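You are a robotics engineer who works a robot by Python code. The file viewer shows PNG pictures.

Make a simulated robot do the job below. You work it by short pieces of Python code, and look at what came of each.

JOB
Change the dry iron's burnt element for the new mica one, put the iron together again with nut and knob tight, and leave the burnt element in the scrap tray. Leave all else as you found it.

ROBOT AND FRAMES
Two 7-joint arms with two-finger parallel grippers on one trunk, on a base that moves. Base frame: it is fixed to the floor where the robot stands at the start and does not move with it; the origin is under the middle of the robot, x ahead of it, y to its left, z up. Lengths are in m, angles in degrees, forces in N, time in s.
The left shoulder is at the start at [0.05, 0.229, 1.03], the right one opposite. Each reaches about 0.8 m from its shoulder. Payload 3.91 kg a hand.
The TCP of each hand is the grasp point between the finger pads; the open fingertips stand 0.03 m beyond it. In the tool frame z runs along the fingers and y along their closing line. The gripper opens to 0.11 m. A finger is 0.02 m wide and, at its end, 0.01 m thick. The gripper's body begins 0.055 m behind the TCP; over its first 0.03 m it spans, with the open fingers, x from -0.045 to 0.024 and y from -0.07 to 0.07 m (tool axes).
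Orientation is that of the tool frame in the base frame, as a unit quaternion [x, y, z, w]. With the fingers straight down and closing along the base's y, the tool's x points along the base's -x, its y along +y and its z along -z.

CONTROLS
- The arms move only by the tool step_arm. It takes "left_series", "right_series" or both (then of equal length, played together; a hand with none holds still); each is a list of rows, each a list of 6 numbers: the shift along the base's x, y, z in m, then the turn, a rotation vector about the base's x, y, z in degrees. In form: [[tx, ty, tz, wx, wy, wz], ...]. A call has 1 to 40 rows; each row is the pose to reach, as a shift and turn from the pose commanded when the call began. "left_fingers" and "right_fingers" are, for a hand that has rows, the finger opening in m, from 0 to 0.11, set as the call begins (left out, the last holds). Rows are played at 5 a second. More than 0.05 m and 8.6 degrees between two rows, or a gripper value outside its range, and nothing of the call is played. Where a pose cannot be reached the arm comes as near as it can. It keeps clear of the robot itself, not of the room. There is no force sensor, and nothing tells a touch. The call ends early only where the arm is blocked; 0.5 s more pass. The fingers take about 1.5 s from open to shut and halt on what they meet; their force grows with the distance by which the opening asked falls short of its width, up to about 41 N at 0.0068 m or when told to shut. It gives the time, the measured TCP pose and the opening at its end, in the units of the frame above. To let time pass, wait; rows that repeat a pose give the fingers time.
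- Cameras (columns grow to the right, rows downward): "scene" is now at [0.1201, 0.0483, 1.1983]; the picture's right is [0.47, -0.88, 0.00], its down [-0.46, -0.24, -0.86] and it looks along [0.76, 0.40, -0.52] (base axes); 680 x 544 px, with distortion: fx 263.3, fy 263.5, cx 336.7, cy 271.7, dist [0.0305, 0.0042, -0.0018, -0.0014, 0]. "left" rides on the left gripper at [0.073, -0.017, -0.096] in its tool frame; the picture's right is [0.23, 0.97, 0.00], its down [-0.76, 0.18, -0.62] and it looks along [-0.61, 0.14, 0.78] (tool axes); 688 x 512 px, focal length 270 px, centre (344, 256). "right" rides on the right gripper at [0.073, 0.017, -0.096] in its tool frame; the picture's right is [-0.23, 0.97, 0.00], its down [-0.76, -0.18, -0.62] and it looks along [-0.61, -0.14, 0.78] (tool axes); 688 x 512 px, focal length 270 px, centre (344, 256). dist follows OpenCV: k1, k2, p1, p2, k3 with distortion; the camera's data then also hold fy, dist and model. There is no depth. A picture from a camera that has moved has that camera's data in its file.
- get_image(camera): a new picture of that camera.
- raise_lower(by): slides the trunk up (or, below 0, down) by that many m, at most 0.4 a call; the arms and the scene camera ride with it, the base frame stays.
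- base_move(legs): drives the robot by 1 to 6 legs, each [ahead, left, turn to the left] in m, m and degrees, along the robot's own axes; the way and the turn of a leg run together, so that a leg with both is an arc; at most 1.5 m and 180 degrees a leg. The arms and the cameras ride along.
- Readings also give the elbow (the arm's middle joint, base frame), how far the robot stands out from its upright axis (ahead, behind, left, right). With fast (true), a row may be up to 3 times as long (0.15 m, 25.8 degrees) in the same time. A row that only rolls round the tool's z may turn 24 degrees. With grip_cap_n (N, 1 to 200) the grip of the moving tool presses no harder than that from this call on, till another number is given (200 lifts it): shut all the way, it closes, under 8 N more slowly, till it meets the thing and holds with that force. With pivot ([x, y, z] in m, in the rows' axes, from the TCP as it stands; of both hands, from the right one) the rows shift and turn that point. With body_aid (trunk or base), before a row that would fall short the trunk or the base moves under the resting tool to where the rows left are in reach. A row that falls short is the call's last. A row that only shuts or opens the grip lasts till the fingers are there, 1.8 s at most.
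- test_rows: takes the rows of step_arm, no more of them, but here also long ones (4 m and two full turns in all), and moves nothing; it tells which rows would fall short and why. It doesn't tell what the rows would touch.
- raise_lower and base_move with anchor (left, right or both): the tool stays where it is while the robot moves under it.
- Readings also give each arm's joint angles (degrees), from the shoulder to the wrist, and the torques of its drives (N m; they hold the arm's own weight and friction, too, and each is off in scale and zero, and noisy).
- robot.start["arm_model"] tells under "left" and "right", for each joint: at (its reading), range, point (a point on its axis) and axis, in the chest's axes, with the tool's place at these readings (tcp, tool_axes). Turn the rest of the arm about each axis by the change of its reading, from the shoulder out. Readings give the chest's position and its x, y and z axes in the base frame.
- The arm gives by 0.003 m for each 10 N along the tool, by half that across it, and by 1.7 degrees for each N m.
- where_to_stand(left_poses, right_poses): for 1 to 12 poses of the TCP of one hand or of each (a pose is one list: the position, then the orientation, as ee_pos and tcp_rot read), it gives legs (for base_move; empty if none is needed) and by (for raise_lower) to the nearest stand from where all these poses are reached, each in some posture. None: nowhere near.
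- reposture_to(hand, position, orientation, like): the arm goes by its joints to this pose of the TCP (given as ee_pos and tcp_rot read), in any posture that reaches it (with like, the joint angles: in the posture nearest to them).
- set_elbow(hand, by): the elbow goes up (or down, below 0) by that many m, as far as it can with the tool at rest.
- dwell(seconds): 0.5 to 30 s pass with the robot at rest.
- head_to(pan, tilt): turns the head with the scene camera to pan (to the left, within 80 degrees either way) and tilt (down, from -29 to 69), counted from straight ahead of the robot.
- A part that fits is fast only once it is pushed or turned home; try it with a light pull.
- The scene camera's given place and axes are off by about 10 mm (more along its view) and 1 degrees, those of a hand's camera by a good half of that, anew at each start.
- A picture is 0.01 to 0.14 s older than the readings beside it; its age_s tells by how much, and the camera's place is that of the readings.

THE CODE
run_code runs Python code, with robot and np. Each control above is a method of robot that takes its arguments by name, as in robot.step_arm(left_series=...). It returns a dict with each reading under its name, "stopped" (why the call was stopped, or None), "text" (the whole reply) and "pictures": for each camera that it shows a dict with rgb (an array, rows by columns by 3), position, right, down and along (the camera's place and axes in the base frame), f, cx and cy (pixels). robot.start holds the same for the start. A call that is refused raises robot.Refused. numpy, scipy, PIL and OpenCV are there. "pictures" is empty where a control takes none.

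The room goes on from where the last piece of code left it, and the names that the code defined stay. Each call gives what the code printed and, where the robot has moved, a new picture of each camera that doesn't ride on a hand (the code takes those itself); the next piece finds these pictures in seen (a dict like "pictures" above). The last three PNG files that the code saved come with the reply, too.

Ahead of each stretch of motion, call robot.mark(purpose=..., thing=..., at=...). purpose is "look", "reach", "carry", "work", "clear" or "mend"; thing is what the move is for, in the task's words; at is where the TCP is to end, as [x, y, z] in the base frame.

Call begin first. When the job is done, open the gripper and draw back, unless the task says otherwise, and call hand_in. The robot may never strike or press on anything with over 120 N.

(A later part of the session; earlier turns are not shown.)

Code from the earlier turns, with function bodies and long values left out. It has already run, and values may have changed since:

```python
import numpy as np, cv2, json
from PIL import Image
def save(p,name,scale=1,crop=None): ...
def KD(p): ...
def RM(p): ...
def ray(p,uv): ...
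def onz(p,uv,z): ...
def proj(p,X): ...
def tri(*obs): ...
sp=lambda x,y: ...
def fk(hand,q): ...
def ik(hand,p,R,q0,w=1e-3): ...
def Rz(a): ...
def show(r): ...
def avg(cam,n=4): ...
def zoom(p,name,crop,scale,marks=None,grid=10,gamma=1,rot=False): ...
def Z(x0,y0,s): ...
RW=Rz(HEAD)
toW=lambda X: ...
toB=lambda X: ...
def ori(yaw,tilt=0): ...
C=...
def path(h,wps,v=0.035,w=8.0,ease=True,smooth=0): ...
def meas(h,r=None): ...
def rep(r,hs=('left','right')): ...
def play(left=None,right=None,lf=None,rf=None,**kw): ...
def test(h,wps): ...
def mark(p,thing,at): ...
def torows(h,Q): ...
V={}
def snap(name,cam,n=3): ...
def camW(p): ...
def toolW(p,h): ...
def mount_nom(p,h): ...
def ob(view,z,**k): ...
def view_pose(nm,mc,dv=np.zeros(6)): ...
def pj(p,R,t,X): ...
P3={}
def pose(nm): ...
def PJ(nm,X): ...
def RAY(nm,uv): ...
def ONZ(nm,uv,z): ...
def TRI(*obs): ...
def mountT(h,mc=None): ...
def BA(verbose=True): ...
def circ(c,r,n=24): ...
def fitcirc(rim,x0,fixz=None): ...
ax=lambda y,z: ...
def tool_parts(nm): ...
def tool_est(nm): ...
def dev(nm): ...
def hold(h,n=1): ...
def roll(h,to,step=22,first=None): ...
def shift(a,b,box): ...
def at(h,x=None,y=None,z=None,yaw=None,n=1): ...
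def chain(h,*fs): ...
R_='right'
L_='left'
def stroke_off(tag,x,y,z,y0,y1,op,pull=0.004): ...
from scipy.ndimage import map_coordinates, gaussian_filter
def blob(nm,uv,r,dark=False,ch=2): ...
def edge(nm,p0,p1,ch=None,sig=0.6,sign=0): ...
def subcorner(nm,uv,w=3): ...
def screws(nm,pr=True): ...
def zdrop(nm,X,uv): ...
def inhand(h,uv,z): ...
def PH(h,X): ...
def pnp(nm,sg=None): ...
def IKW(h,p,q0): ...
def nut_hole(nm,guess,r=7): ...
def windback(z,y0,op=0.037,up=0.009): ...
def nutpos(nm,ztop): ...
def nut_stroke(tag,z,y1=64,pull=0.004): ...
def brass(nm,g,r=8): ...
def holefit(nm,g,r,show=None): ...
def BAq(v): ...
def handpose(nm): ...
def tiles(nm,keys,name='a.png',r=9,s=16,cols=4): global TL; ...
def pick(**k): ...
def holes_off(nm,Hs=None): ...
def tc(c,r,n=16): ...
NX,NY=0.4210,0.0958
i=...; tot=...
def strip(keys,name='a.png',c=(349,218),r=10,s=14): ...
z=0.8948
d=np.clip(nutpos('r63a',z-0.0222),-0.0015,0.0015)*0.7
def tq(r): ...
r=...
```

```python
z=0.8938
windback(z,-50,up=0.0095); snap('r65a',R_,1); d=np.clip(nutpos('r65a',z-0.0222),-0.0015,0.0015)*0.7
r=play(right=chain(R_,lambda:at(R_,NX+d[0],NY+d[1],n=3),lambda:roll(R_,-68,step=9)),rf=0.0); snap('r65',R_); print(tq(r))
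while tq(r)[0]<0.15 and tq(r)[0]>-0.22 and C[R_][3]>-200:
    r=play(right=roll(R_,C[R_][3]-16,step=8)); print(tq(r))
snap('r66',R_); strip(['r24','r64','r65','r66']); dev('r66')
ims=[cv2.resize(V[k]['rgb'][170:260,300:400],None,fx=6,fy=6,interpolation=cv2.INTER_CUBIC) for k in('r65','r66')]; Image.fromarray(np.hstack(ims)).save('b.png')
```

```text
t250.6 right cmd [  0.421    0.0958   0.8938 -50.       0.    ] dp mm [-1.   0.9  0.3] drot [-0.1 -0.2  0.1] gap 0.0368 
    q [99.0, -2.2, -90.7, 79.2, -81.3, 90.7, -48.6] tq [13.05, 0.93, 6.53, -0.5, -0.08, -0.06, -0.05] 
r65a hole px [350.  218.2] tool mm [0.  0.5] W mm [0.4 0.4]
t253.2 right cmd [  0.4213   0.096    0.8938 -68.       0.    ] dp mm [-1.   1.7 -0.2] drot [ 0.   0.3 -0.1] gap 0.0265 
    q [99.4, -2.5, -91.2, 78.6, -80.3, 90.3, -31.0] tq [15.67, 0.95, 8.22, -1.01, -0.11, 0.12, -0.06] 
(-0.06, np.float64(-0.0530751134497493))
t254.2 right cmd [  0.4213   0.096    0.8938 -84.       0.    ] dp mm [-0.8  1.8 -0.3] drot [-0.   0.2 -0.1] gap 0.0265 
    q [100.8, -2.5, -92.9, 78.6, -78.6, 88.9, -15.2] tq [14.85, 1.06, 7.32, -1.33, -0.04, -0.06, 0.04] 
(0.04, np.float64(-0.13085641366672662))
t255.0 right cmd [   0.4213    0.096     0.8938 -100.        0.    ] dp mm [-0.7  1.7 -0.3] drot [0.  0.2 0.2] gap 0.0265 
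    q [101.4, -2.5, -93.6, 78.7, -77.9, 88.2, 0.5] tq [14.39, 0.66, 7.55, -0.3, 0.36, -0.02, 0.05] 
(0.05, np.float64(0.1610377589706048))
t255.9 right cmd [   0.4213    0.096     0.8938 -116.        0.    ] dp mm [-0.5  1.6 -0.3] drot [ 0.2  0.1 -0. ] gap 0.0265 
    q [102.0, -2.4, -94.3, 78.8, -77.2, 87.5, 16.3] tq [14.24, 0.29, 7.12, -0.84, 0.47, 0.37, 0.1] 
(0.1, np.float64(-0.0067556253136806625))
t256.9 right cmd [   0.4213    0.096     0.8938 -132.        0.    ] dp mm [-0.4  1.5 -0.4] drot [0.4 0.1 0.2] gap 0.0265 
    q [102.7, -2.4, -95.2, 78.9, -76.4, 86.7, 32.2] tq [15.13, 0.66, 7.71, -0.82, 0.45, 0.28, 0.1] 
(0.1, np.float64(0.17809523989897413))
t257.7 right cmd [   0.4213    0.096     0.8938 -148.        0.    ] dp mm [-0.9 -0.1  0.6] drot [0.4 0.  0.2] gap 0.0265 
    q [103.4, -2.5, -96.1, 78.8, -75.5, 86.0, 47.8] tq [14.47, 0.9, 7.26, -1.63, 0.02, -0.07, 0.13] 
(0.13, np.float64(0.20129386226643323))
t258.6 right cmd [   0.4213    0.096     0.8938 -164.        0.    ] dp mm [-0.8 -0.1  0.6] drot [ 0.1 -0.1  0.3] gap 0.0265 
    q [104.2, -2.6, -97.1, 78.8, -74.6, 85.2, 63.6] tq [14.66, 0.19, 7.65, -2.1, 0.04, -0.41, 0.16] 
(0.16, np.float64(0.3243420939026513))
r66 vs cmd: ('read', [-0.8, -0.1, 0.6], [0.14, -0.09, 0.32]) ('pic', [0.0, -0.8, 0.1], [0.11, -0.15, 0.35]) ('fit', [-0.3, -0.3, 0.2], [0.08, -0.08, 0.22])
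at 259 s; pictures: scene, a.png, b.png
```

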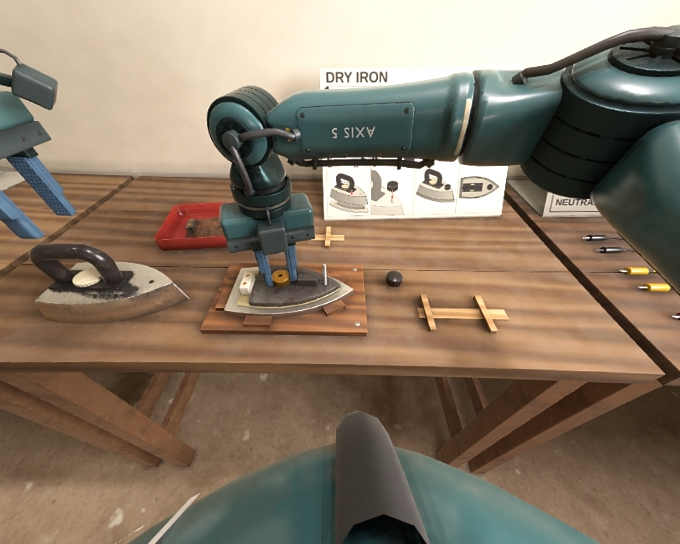

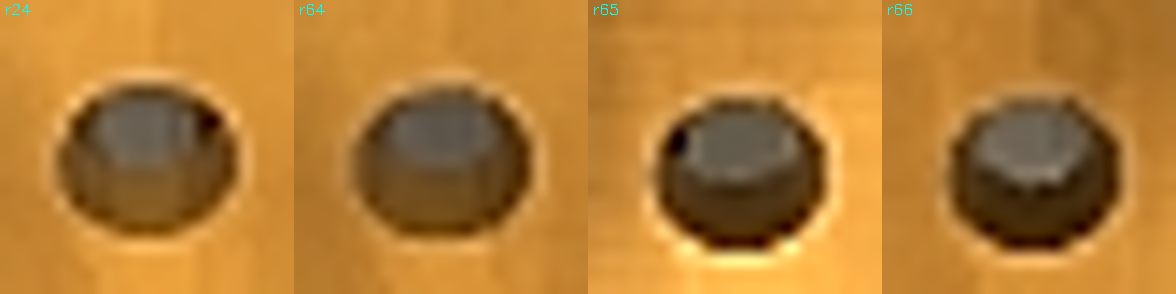

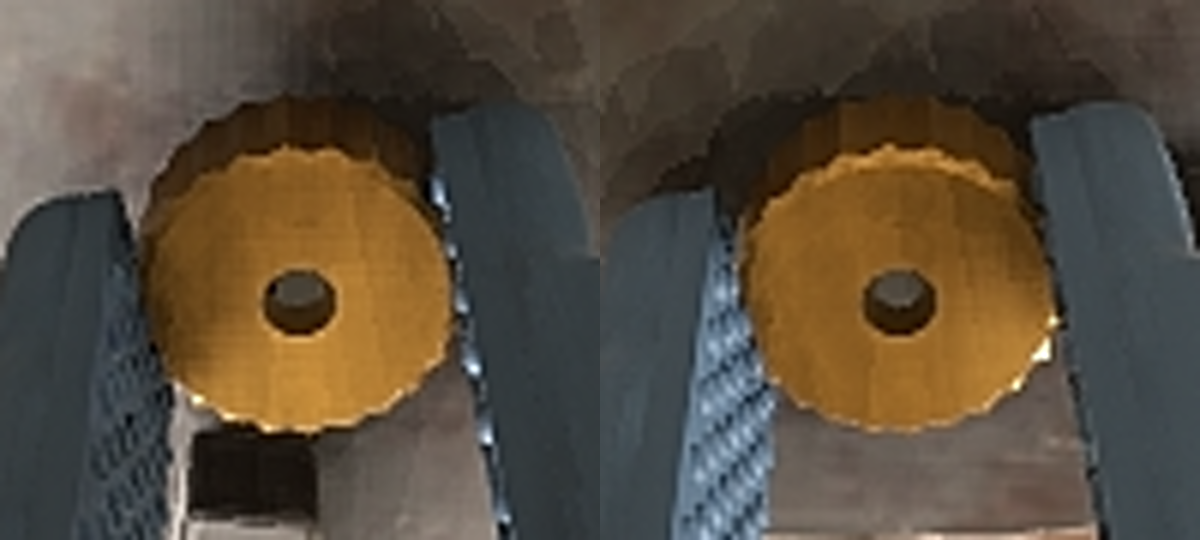

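```python
hist=[]
while C[R_][3]>-262:
    r=play(right=roll(R_,C[R_][3]-15,step=8)); t7,lag=tq(r); hist.append((C[R_][3],t7,round(lag,2))); 
    if t7>0.42 or (len(hist)>1 and t7<hist[-2][1]-0.12): break
print(hist)
snap('r67',R_); strip(['r24','r64','r66','r67']); dev('r67')
ims=[cv2.resize(V[k]['rgb'][170:260,300:400],None,fx=6,fy=6,interpolation=cv2.INTER_CUBIC) for k in('r66','r67')]; Image.fromarray(np.hstack(ims)).save('b.png')
```

```text
t259.5 right cmd [   0.4213    0.096     0.8938 -179.        0.    ] dp mm [-0.9 -0.3  0.5] drot [ 0.1 -0.2  0.4] gap 0.0265 
    q [105.1, -2.6, -98.0, 79.0, -73.7, 84.4, 78.4] tq [15.15, 0.91, 7.77, -2.24, 0.13, -0.14, 0.2] 
t260.5 right cmd [   0.4213    0.096     0.8938 -194.        0.    ] dp mm [-0.9 -0.2  0.5] drot [ 0.1 -0.2  0. ] gap 0.0265 
    q [105.9, -2.8, -99.1, 79.0, -72.6, 83.5, 93.5] tq [14.21, 1.13, 7.51, -1.02, 0.53, -0.13, 0.2] 
t261.4 right cmd [   0.4213    0.096     0.8938 -209.        0.    ] dp mm [-1.  -0.3  0.5] drot [ 0.1 -0.2  0.5] gap 0.0265 
    q [106.8, -3.0, -100.2, 79.0, -71.5, 82.7, 107.8] tq [14.42, 1.51, 7.05, -2.24, -0.01, -0.13, 0.25] 
t262.3 right cmd [   0.4213    0.096     0.8938 -224.        0.    ] dp mm [-1.1 -0.4  0.5] drot [ 0.  -0.3  0.6] gap 0.0265 
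    q [108.7, -3.3, -102.3, 79.0, -69.1, 81.0, 122.0] tq [14.5, 1.91, 6.8, -2.68, -0.01, -0.09, 0.29] 
t263.3 right cmd [   0.4213    0.096     0.8938 -239.        0.    ] dp mm [-0.8 -0.1  0.5] drot [-0.1 -0.2  0.3] gap 0.0265 
    q [109.6, -3.8, -103.6, 78.5, -67.5, 80.2, 136.6] tq [13.82, 1.41, 7.42, -3.17, 0.09, -0.41, 0.31] 
t264.2 right cmd [   0.4213    0.096     0.8938 -254.        0.    ] dp mm [-1.  -0.2  0.5] drot [-0.1 -0.1  0.3] gap 0.0265 
    q [110.8, -4.0, -105.0, 78.7, -66.0, 79.0, 151.3] tq [13.86, 1.03, 6.96, -1.87, 0.66, -0.03, 0.35] 
t265.2 right cmd [   0.4213    0.096     0.8938 -269.        0.    ] dp mm [-1.1 -0.1  0.5] drot [-0.2 -0.   0.3] gap 0.0266 
    q [112.0, -4.4, -106.5, 78.6, -64.3, 77.9, 165.6] tq [14.13, 1.18, 7.14, -3.1, 0.39, -0.53, 0.42] 
[(np.float64(-179.0), 0.2, np.float64(0.42)), (np.float64(-194.0), 0.2, np.float64(0.04)), (np.float64(-209.0), 0.25, np.float64(0.47)), (np.float64(-224.0), 0.29, np.float64(0.6)), (np.float64(-239.0), 0.31, np.float64(0.3)), (np.float64(-254.0), 0.35, np.float64(0.33)), (np.float64(-269.0), 0.42, np.float64(0.33))]
r67 vs cmd: ('read', [-1.1, -0.1, 0.5], [-0.16, -0.01, 0.33]) ('pic', [-0.0, -0.9, -0.5], [-0.17, -0.03, 0.48]) ('fit', [-0.4, -0.3, -0.0], [-0.11, -0.02, 0.27])
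at 265 s; pictures: scene, a.png, b.png
```

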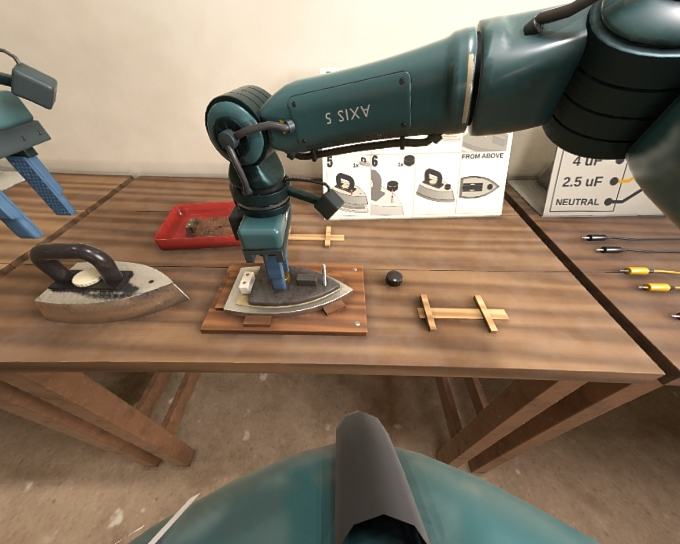

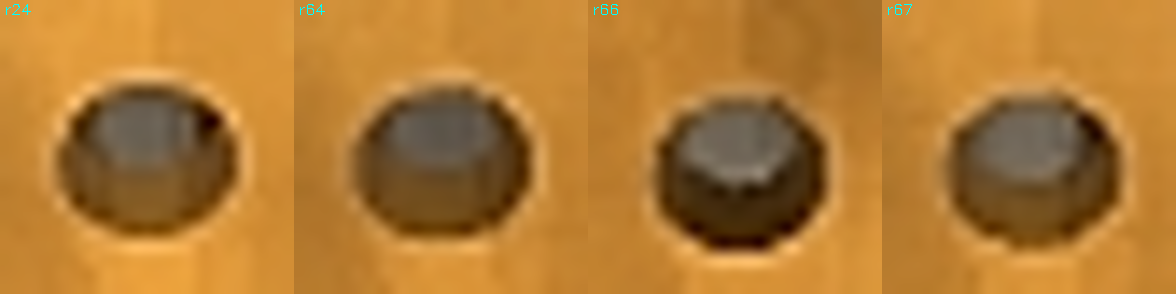

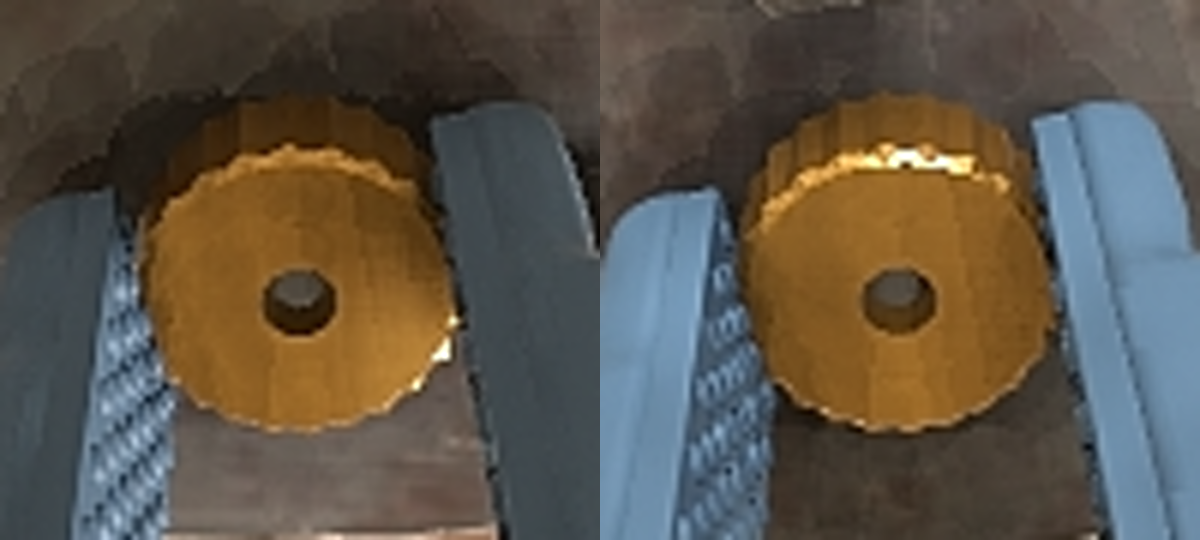

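```python
def bore(nm):
    c=nut_hole(nm,(349,218)); im=V[nm]['rgb'].astype(float)
    t=np.arange(-7,7,0.05); prof=np.mean([[map_coordinates(im[...,ch],[c[1]+t,c[0]+dx+0.1*t],order=3) for ch in range(3)] for dx in(-1,-.5,0,.5,1)],0)
    s=prof[2]/prof[0]; hi=np.median(s[(t>-3.5)&(t<-2)]); lo=np.median(s[(t>2)&(t<4)]); k=np.where((t>-2.5)&(s<(hi+lo)/2))[0][0]
    g=np.gradient(prof[0]); top=t[t<-3][g[t<-3].argmin()]; bot=t[t>3][g[t>3].argmax()]
    return round(t[k]-(top+bot)/2,2)
for nm,a in(('r23',0),('r24',0),('r25',59),('r26',74),('r27',337),('r28',337),('r29',681),('r30a',681)): print('off',nm,a,bore(nm))
for nm,a in(('r61',680),('r62a',680),('r62',1018),('r63a',1018),('r63',1272),('r64',1354),('r65a',1354),('r65',1372),('r66',1468),('r67',1573)): print('on',nm,a,bore(nm))
```

```text
off r23 0 0.52
off r24 0 0.4
off r25 59 0.57
off r26 74 0.57
off r27 337 -0.32
off r28 337 -0.72
off r29 681 -1.37
off r30a 681 -1.35
on r61 680 -2.05
on r62a 680 -1.27
on r62 1018 -0.55
on r63a 1018 -0.47
on r63 1272 0.52
on r64 1354 0.45
on r65a 1354 0.92
on r65 1372 0.57
on r66 1468 0.8
on r67 1573 0.6
at 265 s; pictures: none, as the robot has not moved
```

```python
mark('clear','nut',(0.41,-0.12,0.96))
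play(right=chain(R_,lambda:hold(R_,2),lambda:path(R_,[(0.4213,0.096,0.915,-269),(0.42,0.09,0.945,-264)],v=[0.012,0.018],ease=False)),rf=0.040)
mark('reach','cover (by its handle)',(0.42,0.375,0.928))
Qr=path(R_,[(0.415,0.02,0.96,-238),(0.41,-0.12,0.96,-180)],v=0.03,smooth=1)
Ql=chain(L_,lambda:path(L_,[(0.4198,0.375,0.9278,89.1)],v=0.009),lambda:hold(L_,2))
play(right=Qr,left=Ql,grip_cap_n=200); snap('l15',L_); dev('l15'); snap('r68',R_); snap('s68','scene')
print(shift('l5','l15',(372,34,395,60)),shift('l5','l15',(318,118,402,150)))
zoom(V['l15'],'a.png',(200,0,500,300),3); zoom(V['s68'],'b.png',(195,245,375,345),7); zoom(V['r68'],'c.png',(0,90,260,300),4)
```

```text
t267.7 right cmd [   0.42     0.09     0.945 -264.       0.   ] dp mm [-0.3  1.6  0.4] drot [-0.2 -0.  -0.3] gap 0.0405 
    q [116.1, -2.9, -102.4, 77.3, -61.5, 83.6, 159.9] tq [12.14, 1.93, 5.72, -2.49, -0.17, -0.04, -0.02] 
t270.6 left cmd [ 0.4198  0.375   0.9278 89.1     0.    ] dp mm [0.7 0.4 0.3] drot [ 0.   0.  -0.1] gap 0.0423 
    q [119.2, 70.9, -109.0, 103.8, 101.2, -96.4, 121.0] tq [9.31, -4.36, 6.0, -1.38, -0.01, 0.02, 0.0] 
t270.6 right cmd [   0.41   -0.12    0.96 -180.      0.  ] dp mm [-1.3  1.  -1.4] drot [ 0.2 -0.2 -0.2] gap 0.0405 
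    q [111.7, 36.3, -93.7, 107.3, -70.7, 93.3, 71.2] tq [11.74, -1.55, 6.08, -2.01, -0.19, 0.11, -0.02] 
l15 vs cmd: ('read', [0.7, 0.4, 0.3], [0.0, 0.0, -0.13]) ('pic', [-1.1, -1.0, -0.9], [-0.02, 0.11, -0.07]) ('fit', [-0.1, -0.2, -0.2], [-0.01, 0.04, -0.07])
[-2.92  2.44  1.  ] [-1.69  1.6   0.96]
at 271 s; pictures: scene, a.png, b.png, c.png
```

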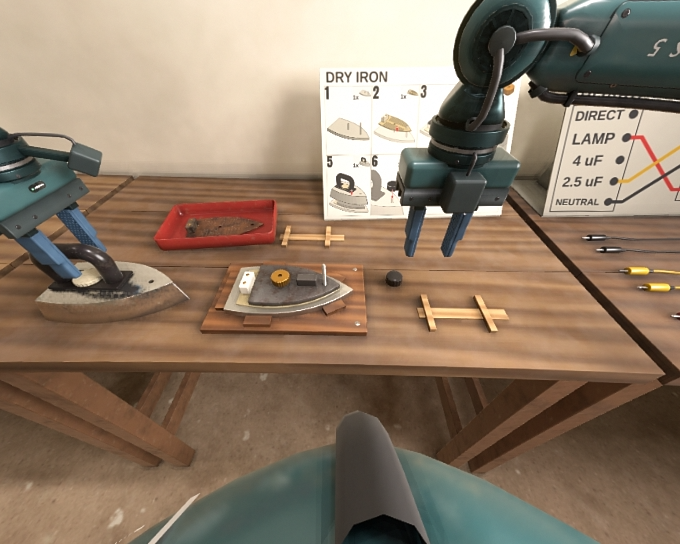

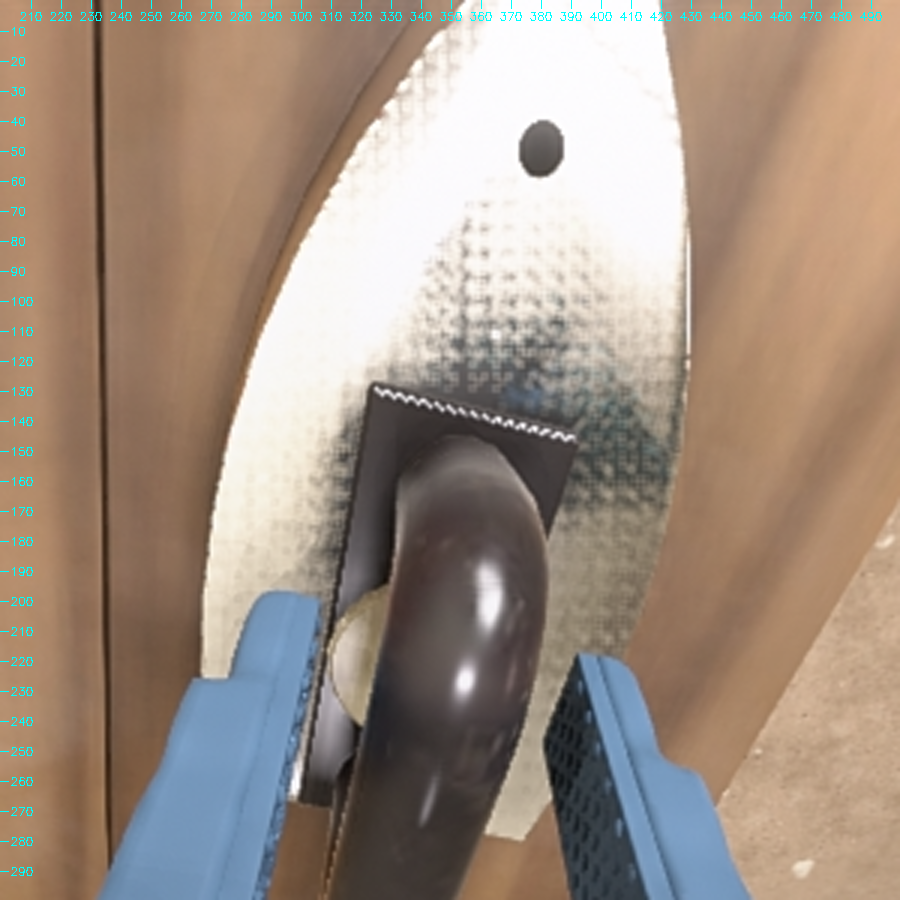

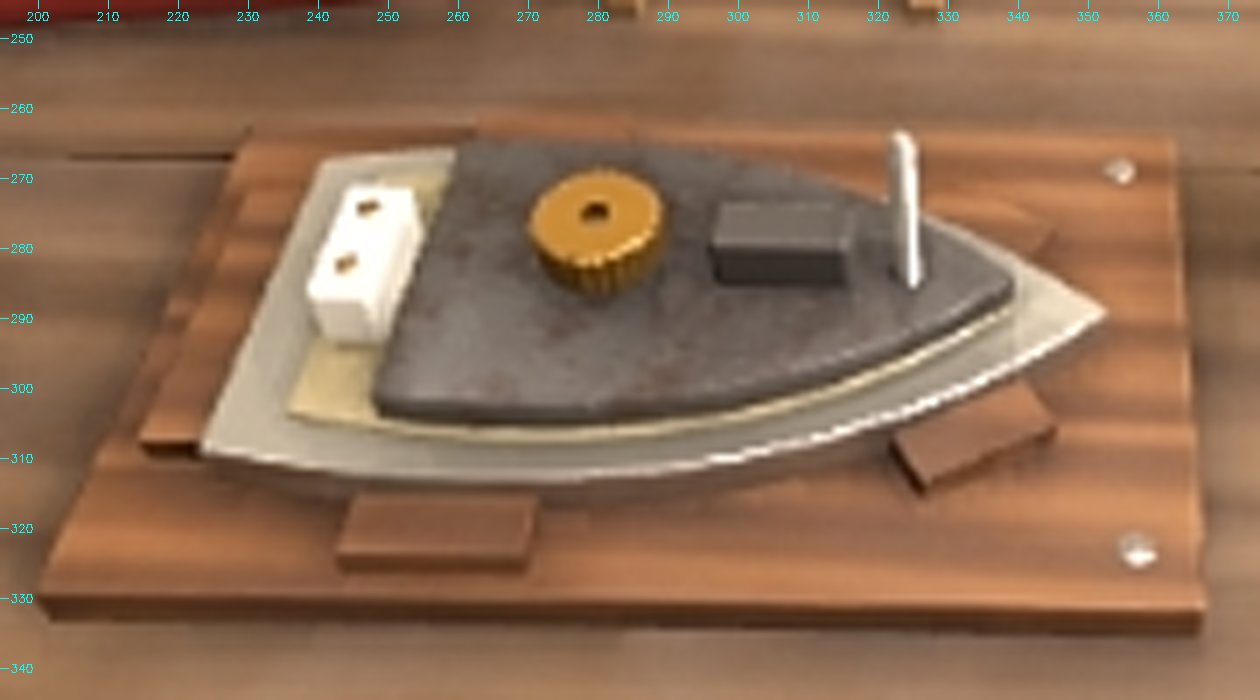

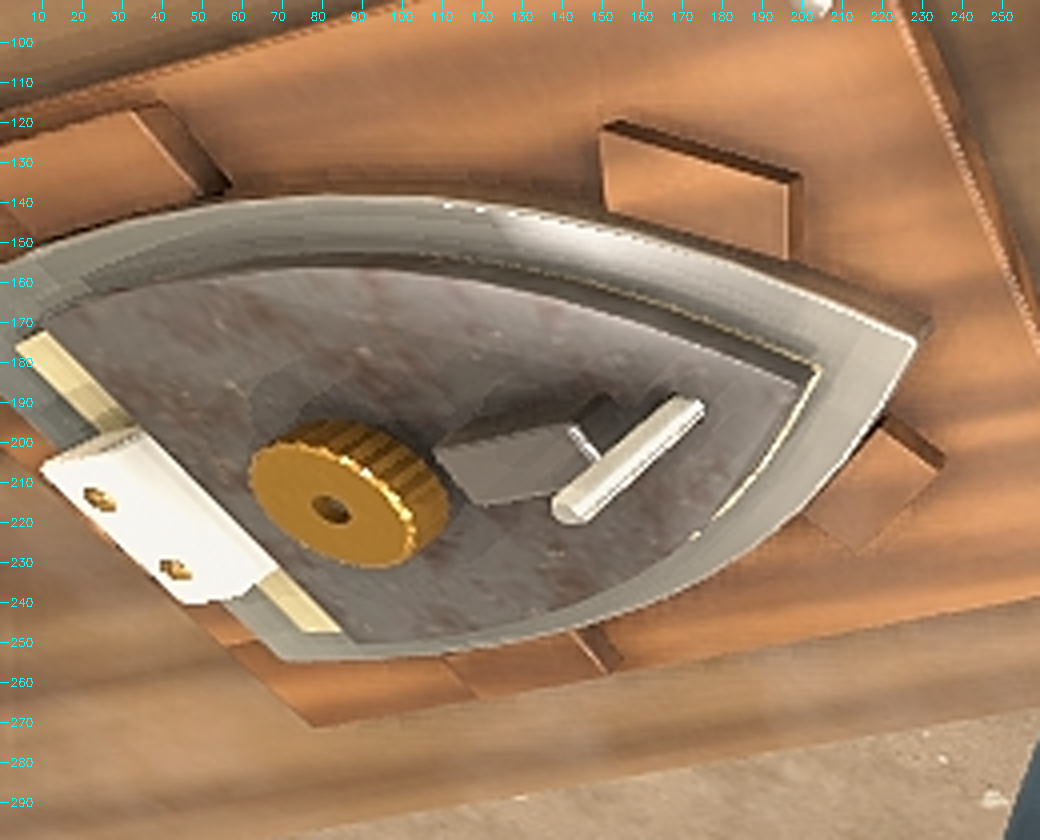

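```python
play(left=at(L_,0.4208,0.3757,n=5),lf=0.0); snap('l16',L_); dev('l16')
print(shift('l5','l16',(372,34,395,60)),shift('l5','l16',(318,118,402,150)))
for n,b in dict(scr_b=(194,80,208,94),scr_f=(257,218,271,231),chb=(143,115,203,140),crb=(22,108,58,132),chf=(220,192,238,212),nose=(212,160,234,185),stud=(134,204,152,222),nut=(58,190,115,234),heel=(55,240,85,258)).items(): print(n,shift('r21','r68',b))
for n,b in dict(scr_b=(349,263,360,275),scr_f=(351,317,363,329),crf=(240,316,274,330),nose=(342,282,356,296),stud=(319,259,329,272),nut=(269,267,292,289),heel=(220,300,236,313),heelb=(234,263,246,272)).items(): print('scene',n,shift('s21','s68',b))
```

```text
t271.7 left cmd [ 0.4208  0.3757  0.9278 89.1     0.    ] dp mm [-1.4 -0.5  0.3] drot [ 0.   0.  -0.1] gap 0.0218 
    q [119.2, 70.9, -109.0, 103.6, 101.1, -96.4, 120.7] tq [8.97, -3.55, 6.02, -1.63, -0.21, 0.09, 0.05] 
l16 vs cmd: ('read', [-1.4, -0.5, 0.3], [0.0, 0.0, -0.13]) ('pic', [-2.7, 0.0, -1.4], [-0.05, 0.11, -0.06]) ('fit', [-1.4, -0.2, -0.4], [-0.02, 0.04, -0.06])
[-1.4   2.19  1.  ] [-0.59  1.23  0.98]
scr_b [0.64 1.   0.99]
scr_f [0.91 0.84 0.99]
chb [0.85 1.12 1.  ]
crb [1.75 1.76 0.99]
chf [0.93 1.1  0.99]
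nose [0.5  2.05 1.  ]
stud [0.27 1.94 1.  ]
nut [1.86 1.59 0.59]
heel [-1.32 -9.67  0.63]
scene scr_b [-0.01 -0.09  1.  ]
scene scr_f [-0.17 -0.12  1.  ]
scene crf [-0.37 -0.25  0.98]
scene nose [-0.62  0.27  1.  ]
scene stud [-0.62  0.33  0.98]
scene nut [-0.61 -0.03  1.  ]
scene heel [-0.6  -0.56  0.99]
scene heelb [ 0.01 -0.43  0.99]
at 272 s; pictures: scene
```

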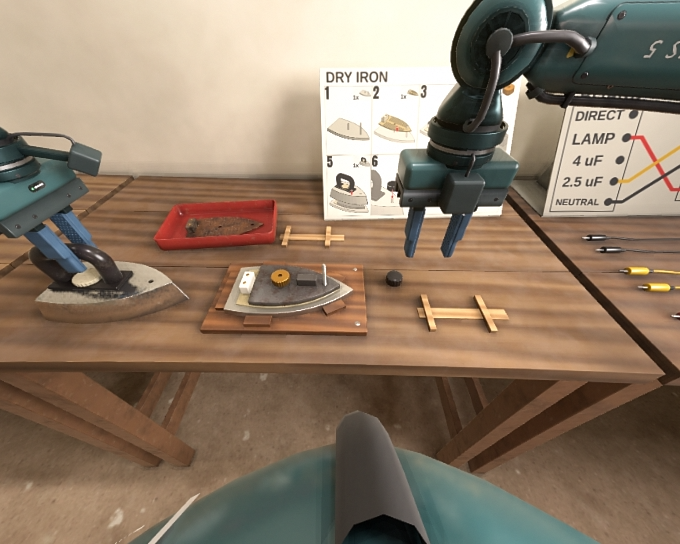

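```python
ST1=np.array([0.4191,0.0269,P3['stud1'][2]])
hl5=holefit('l5',(383,47),13)[0]; hl16=holefit('l16',(381.6,49),13)[0]; print(hl5,hl16)
CHo=inhand(L_,hl16,0.0689); print(inhand(L_,hl5,0.0689),CHo)
CYAW=88.5; R=(RW.inv()*ori(CYAW)).as_matrix(); T=ST1-R@CHo; print(T)
mark('carry','cover',(T[0],T[1],0.952))
play(left=chain(L_,lambda:path(L_,[(0.4208,0.3757,0.955,89.1),(0.42,0.34,1.02,89),(0.42,0.16,1.036,CYAW),(T[0],T[1],1.034,CYAW),(T[0],T[1],1.01,CYAW),(T[0],T[1],0.974,CYAW)],v=[0.012,0.028,0.035,0.02,0.012,0.009],smooth=1),lambda:hold(L_,2)))
snap('l17',L_); dev('l17'); snap('r69',R_); snap('s69','scene')
print(shift('l16','l17',(318,118,402,150)))
zoom(V['l17'],'a.png',(200,0,500,300),3); zoom(V['l17'],'b.png',(362,29,402,69),18,gamma=1.5); zoom(V['s69'],'c.png',(195,215,375,345),6)
```

```text
[382.9164  46.776 ] [381.5554  49.0112]
[0.0744 0.0001 0.0689] [ 0.0735 -0.0003  0.0689]
[0.4207 0.1004 0.966 ]
t276.4 left cmd [ 0.4207  0.1004  0.974  88.5     0.    ] dp mm [ 0.4 -1.4  0. ] drot [-0.1  0.1  0.1] gap 0.0218 
    q [121.1, 30.5, -103.8, 101.7, 116.6, -87.8, 156.0] tq [13.02, 0.32, 6.6, -3.21, -0.04, -0.04, -0.01] 
l17 vs cmd: ('read', [0.4, -1.4, 0.0], [-0.09, 0.08, 0.14]) ('pic', [-0.2, -0.5, -0.0], [0.05, 0.09, 0.17]) ('fit', [0.1, -0.6, -0.0], [-0.01, 0.05, 0.1])
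[-0.63  0.14  0.92]
at 276 s; pictures: scene, a.png, b.png, c.png
```

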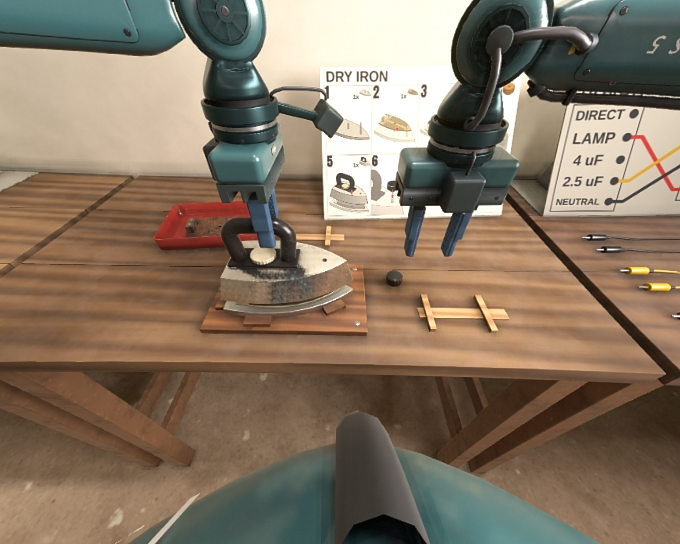

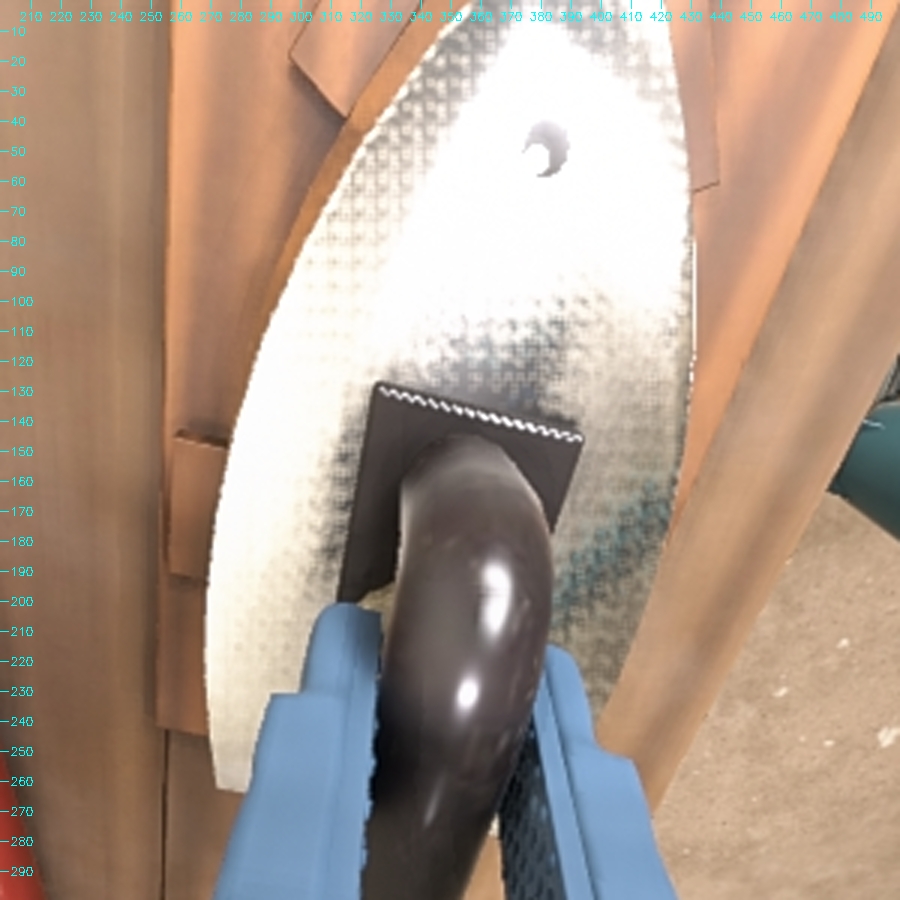

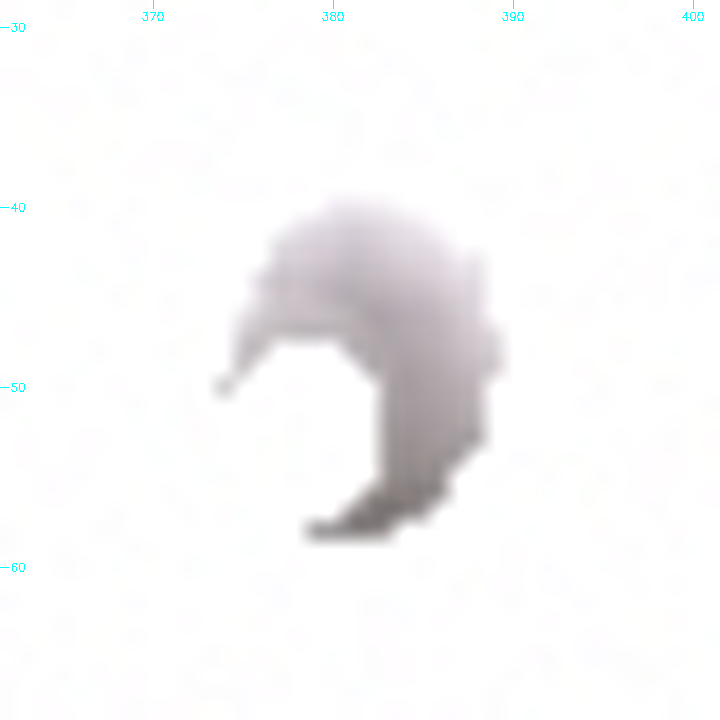

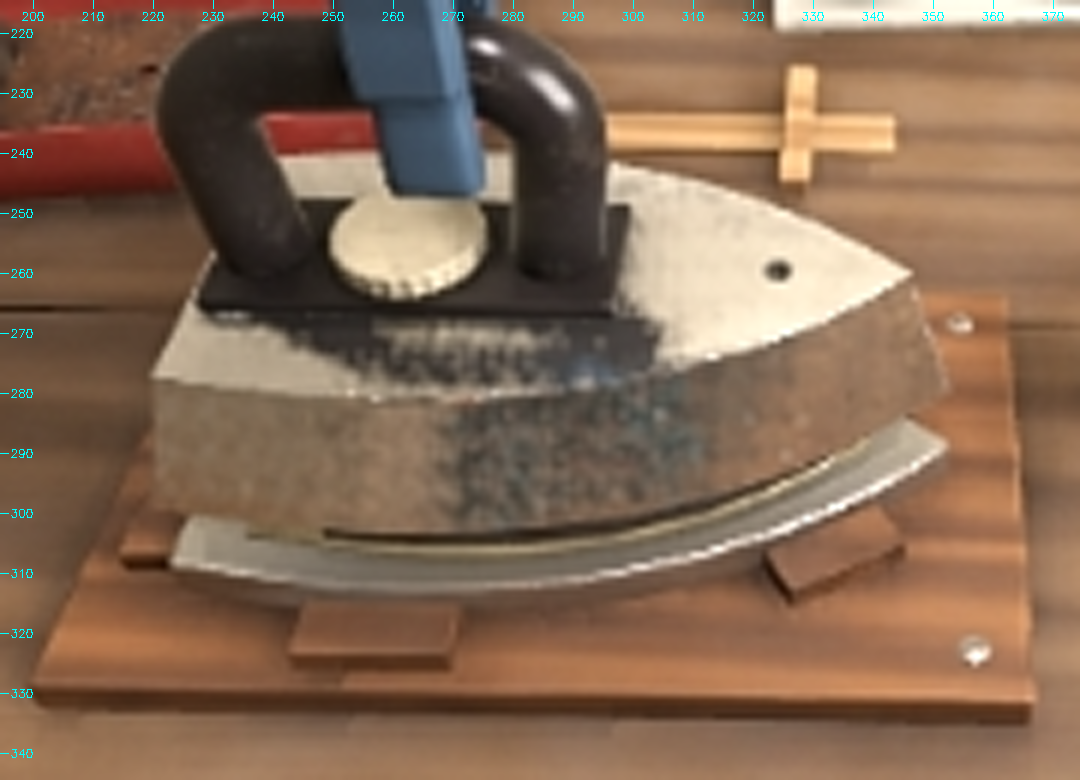

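```python
def cov_off(nm,us,uh=(381.5,49.0)):
    zt=V[nm]['C'][L_][2]; d=inhand(L_,us,zt-0.8971)-inhand(L_,uh,0.0689); R,_=tool_est(nm); o=(R@np.r_[d[:2],0])[:2]; print('stud - hole, W mm',(o*1000).round(2)); return o
o=cov_off('l17',(378.2,52.2))
cx_,cy_=C[L_][0]+o[0],C[L_][1]+o[1]
play(left=chain(L_,lambda:at(L_,cx_,cy_,0.9725),lambda:at(L_,z=0.9705,n=3))); snap('l18',L_); dev('l18')
zoom(V['l18'],'b.png',(362,29,402,69),18,gamma=1.5)
```

```text
stud - hole, W mm [0.31 1.44]
t277.3 left cmd [ 0.421   0.1018  0.9705 88.5     0.    ] dp mm [ 0.4  0.3 -0.3] drot [-0.   0.2  0.1] gap 0.0218 
    q [120.8, 30.9, -104.0, 102.1, 116.2, -87.5, 155.9] tq [13.66, 0.15, 6.44, -3.35, -0.02, -0.07, -0.01] 
l18 vs cmd: ('read', [0.4, 0.3, -0.3], [-0.01, 0.16, 0.14]) ('pic', [-1.2, 0.9, -1.2], [-0.04, 0.19, 0.11]) ('fit', [-0.2, 0.4, -0.5], [-0.02, 0.12, 0.09])
at 277 s; pictures: scene, b.png
```

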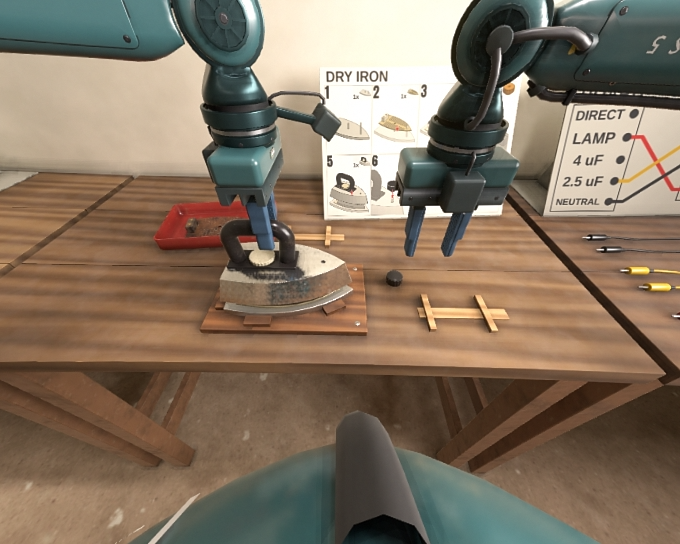

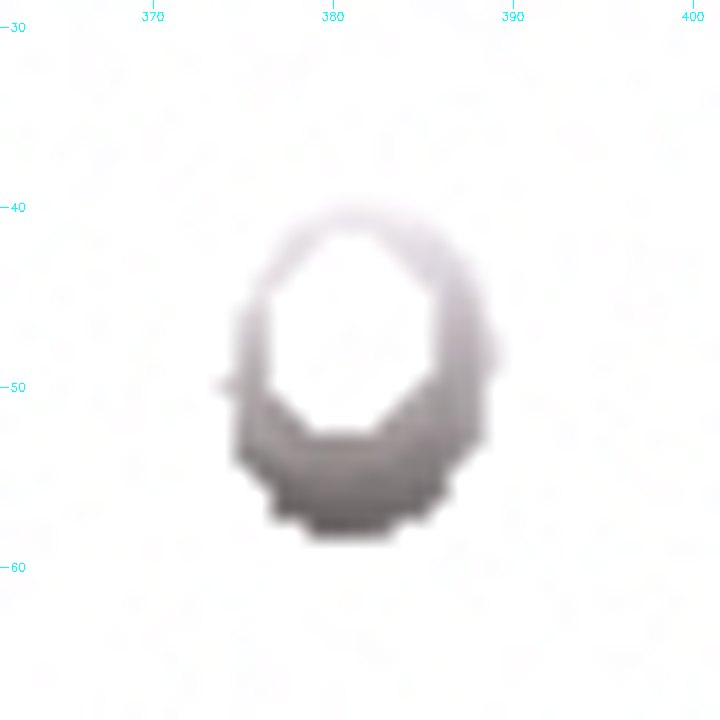

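```python
o=cov_off('l18',(381.0,46.8))
cx_,cy_=C[L_][0]+o[0]*0.6,C[L_][1]+o[1]*0.6
play(left=chain(L_,lambda:at(L_,cx_,cy_,0.9695),lambda:path(L_,[(cx_,cy_,0.9595,CYAW)],v=0.002,ease=False))); snap('l19',L_); dev('l19'); snap('r70',R_); snap('s70','scene')
print(shift('l17','l19',(318,118,402,150)))
zoom(V['l19'],'a.png',(362,29,402,69),14,gamma=1.5); zoom(V['r70'],'b.png',(0,90,260,300),4); zoom(V['s70'],'c.png',(195,215,375,345),6)
```

```text
stud - hole, W mm [-0.05 -0.81]
t278.7 left cmd [ 0.421   0.1013  0.9595 88.5     0.    ] dp mm [1.7 0.5 0.5] drot [0.1 0.1 0.1] gap 0.0218 
    q [119.8, 31.0, -104.5, 102.9, 115.1, -86.4, 156.4] tq [13.12, 0.9, 6.43, -2.83, -0.09, 0.08, 0.04] 
l19 vs cmd: ('read', [1.7, 0.5, 0.5], [0.08, 0.09, 0.14]) ('pic', [0.5, 1.6, -0.8], [0.14, 0.2, 0.11]) ('fit', [0.7, 0.7, -0.1], [0.07, 0.09, 0.09])
[-0.03 -0.    1.  ]
at 279 s; pictures: scene, a.png, b.png, c.png
```

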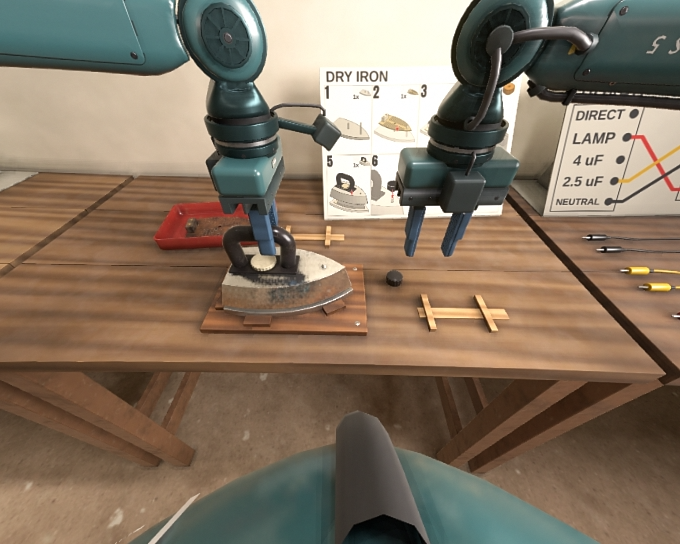

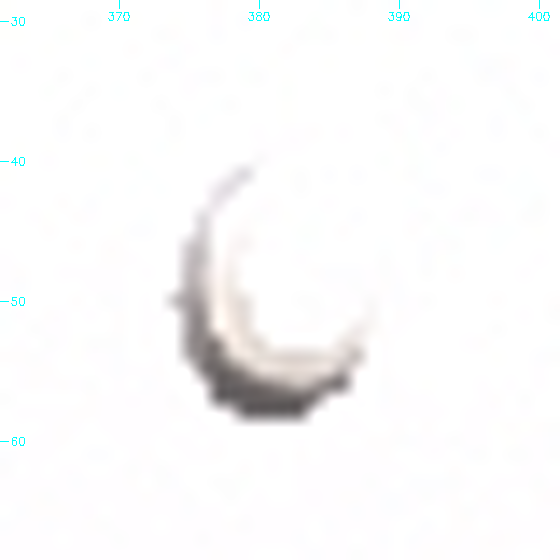

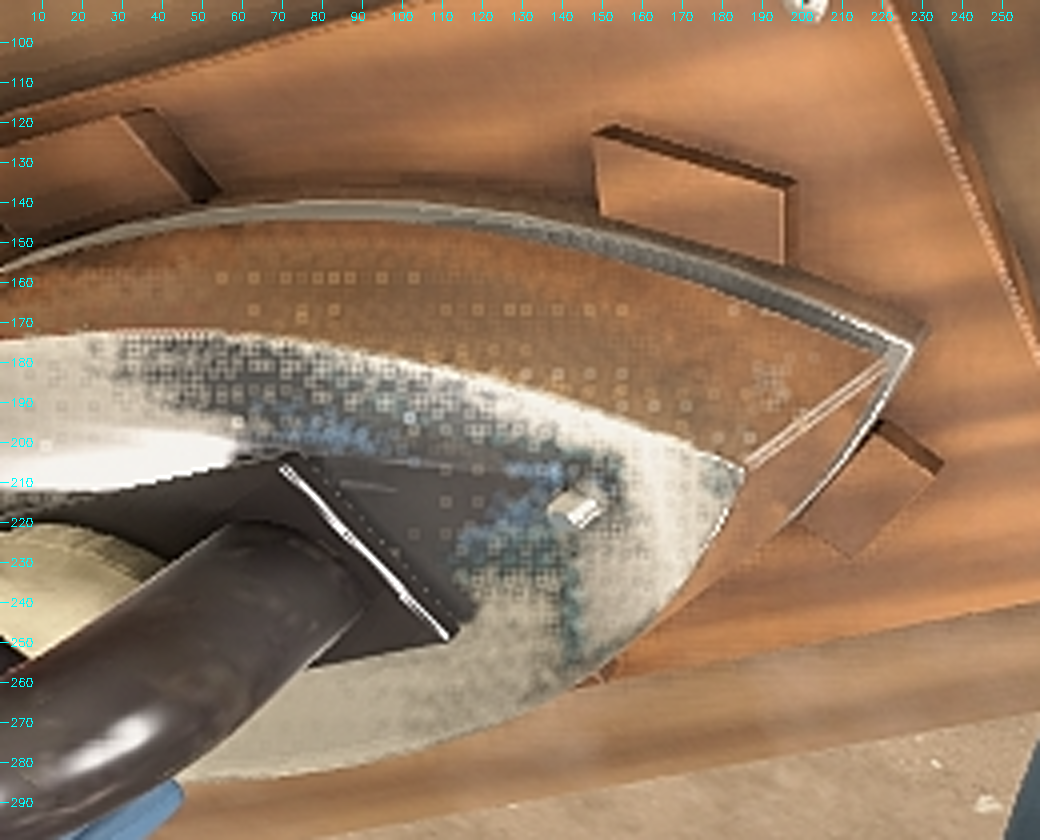

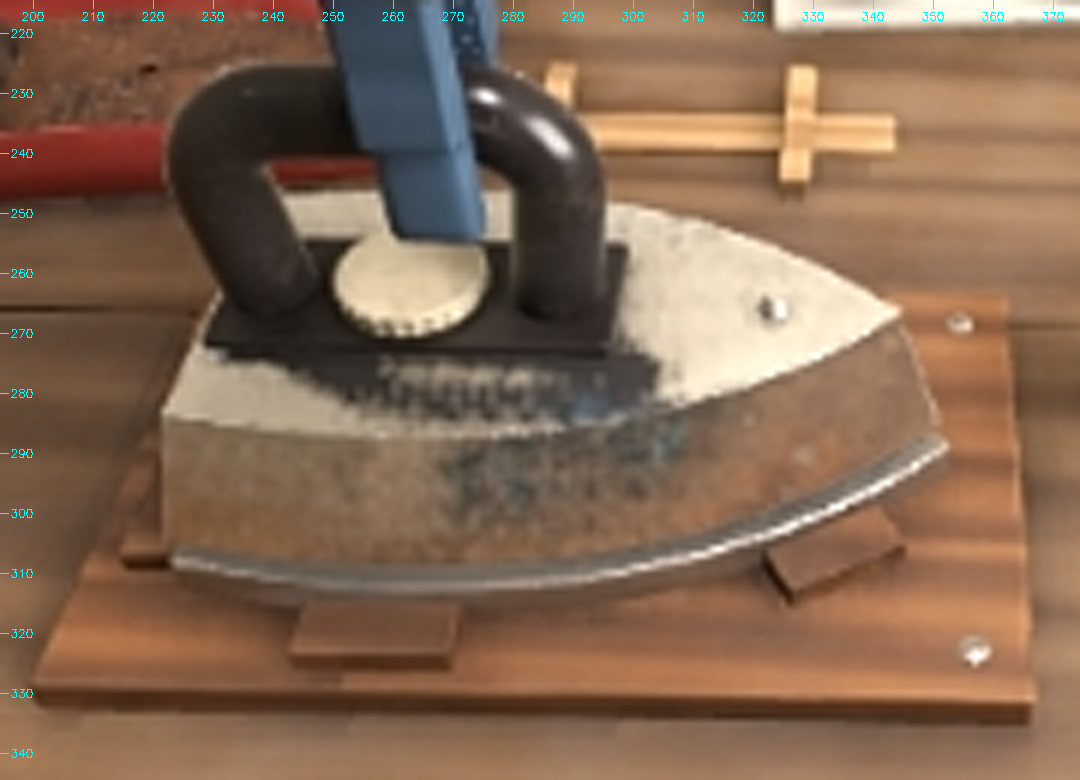

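```python
play(left=path(L_,[(0.4207,0.1009,0.9502,CYAW)],v=0.0023,ease=False)); snap('l20',L_); dev('l20'); snap('r71',R_); snap('s71','scene')
print(shift('l17','l20',(318,118,402,150)))
ims=[cv2.resize(V[k]['rgb'][245:330,205:365],None,fx=7,fy=7,interpolation=cv2.INTER_CUBIC) for k in('s17','s71')]; Image.fromarray(np.vstack(ims)).save('a.png')
ims=[cv2.resize(V[k]['rgb'][120:280,0:250],None,fx=4,fy=4,interpolation=cv2.INTER_CUBIC) for k in('r19','r71')]; Image.fromarray(np.vstack(ims)).save('b.png')
```

```text
t279.9 left cmd [ 0.4207  0.1009  0.9502 88.5     0.    ] dp mm [ 0.9 -0.5  1.3] drot [-0.1  0.1  0.1] gap 0.0218 
    q [119.9, 30.9, -105.8, 103.5, 114.9, -84.8, 156.5] tq [10.7, -0.13, 5.32, -2.63, -0.08, 0.18, -0.03] 
l20 vs cmd: ('read', [0.9, -0.5, 1.3], [-0.09, 0.08, 0.14]) ('pic', [-0.7, 1.1, 1.2], [0.02, 0.09, 0.07]) ('fit', [0.1, 0.2, 0.8], [-0.02, 0.06, 0.07])
[-0.01 -0.07  1.  ]
at 280 s; pictures: scene, a.png, b.png
```

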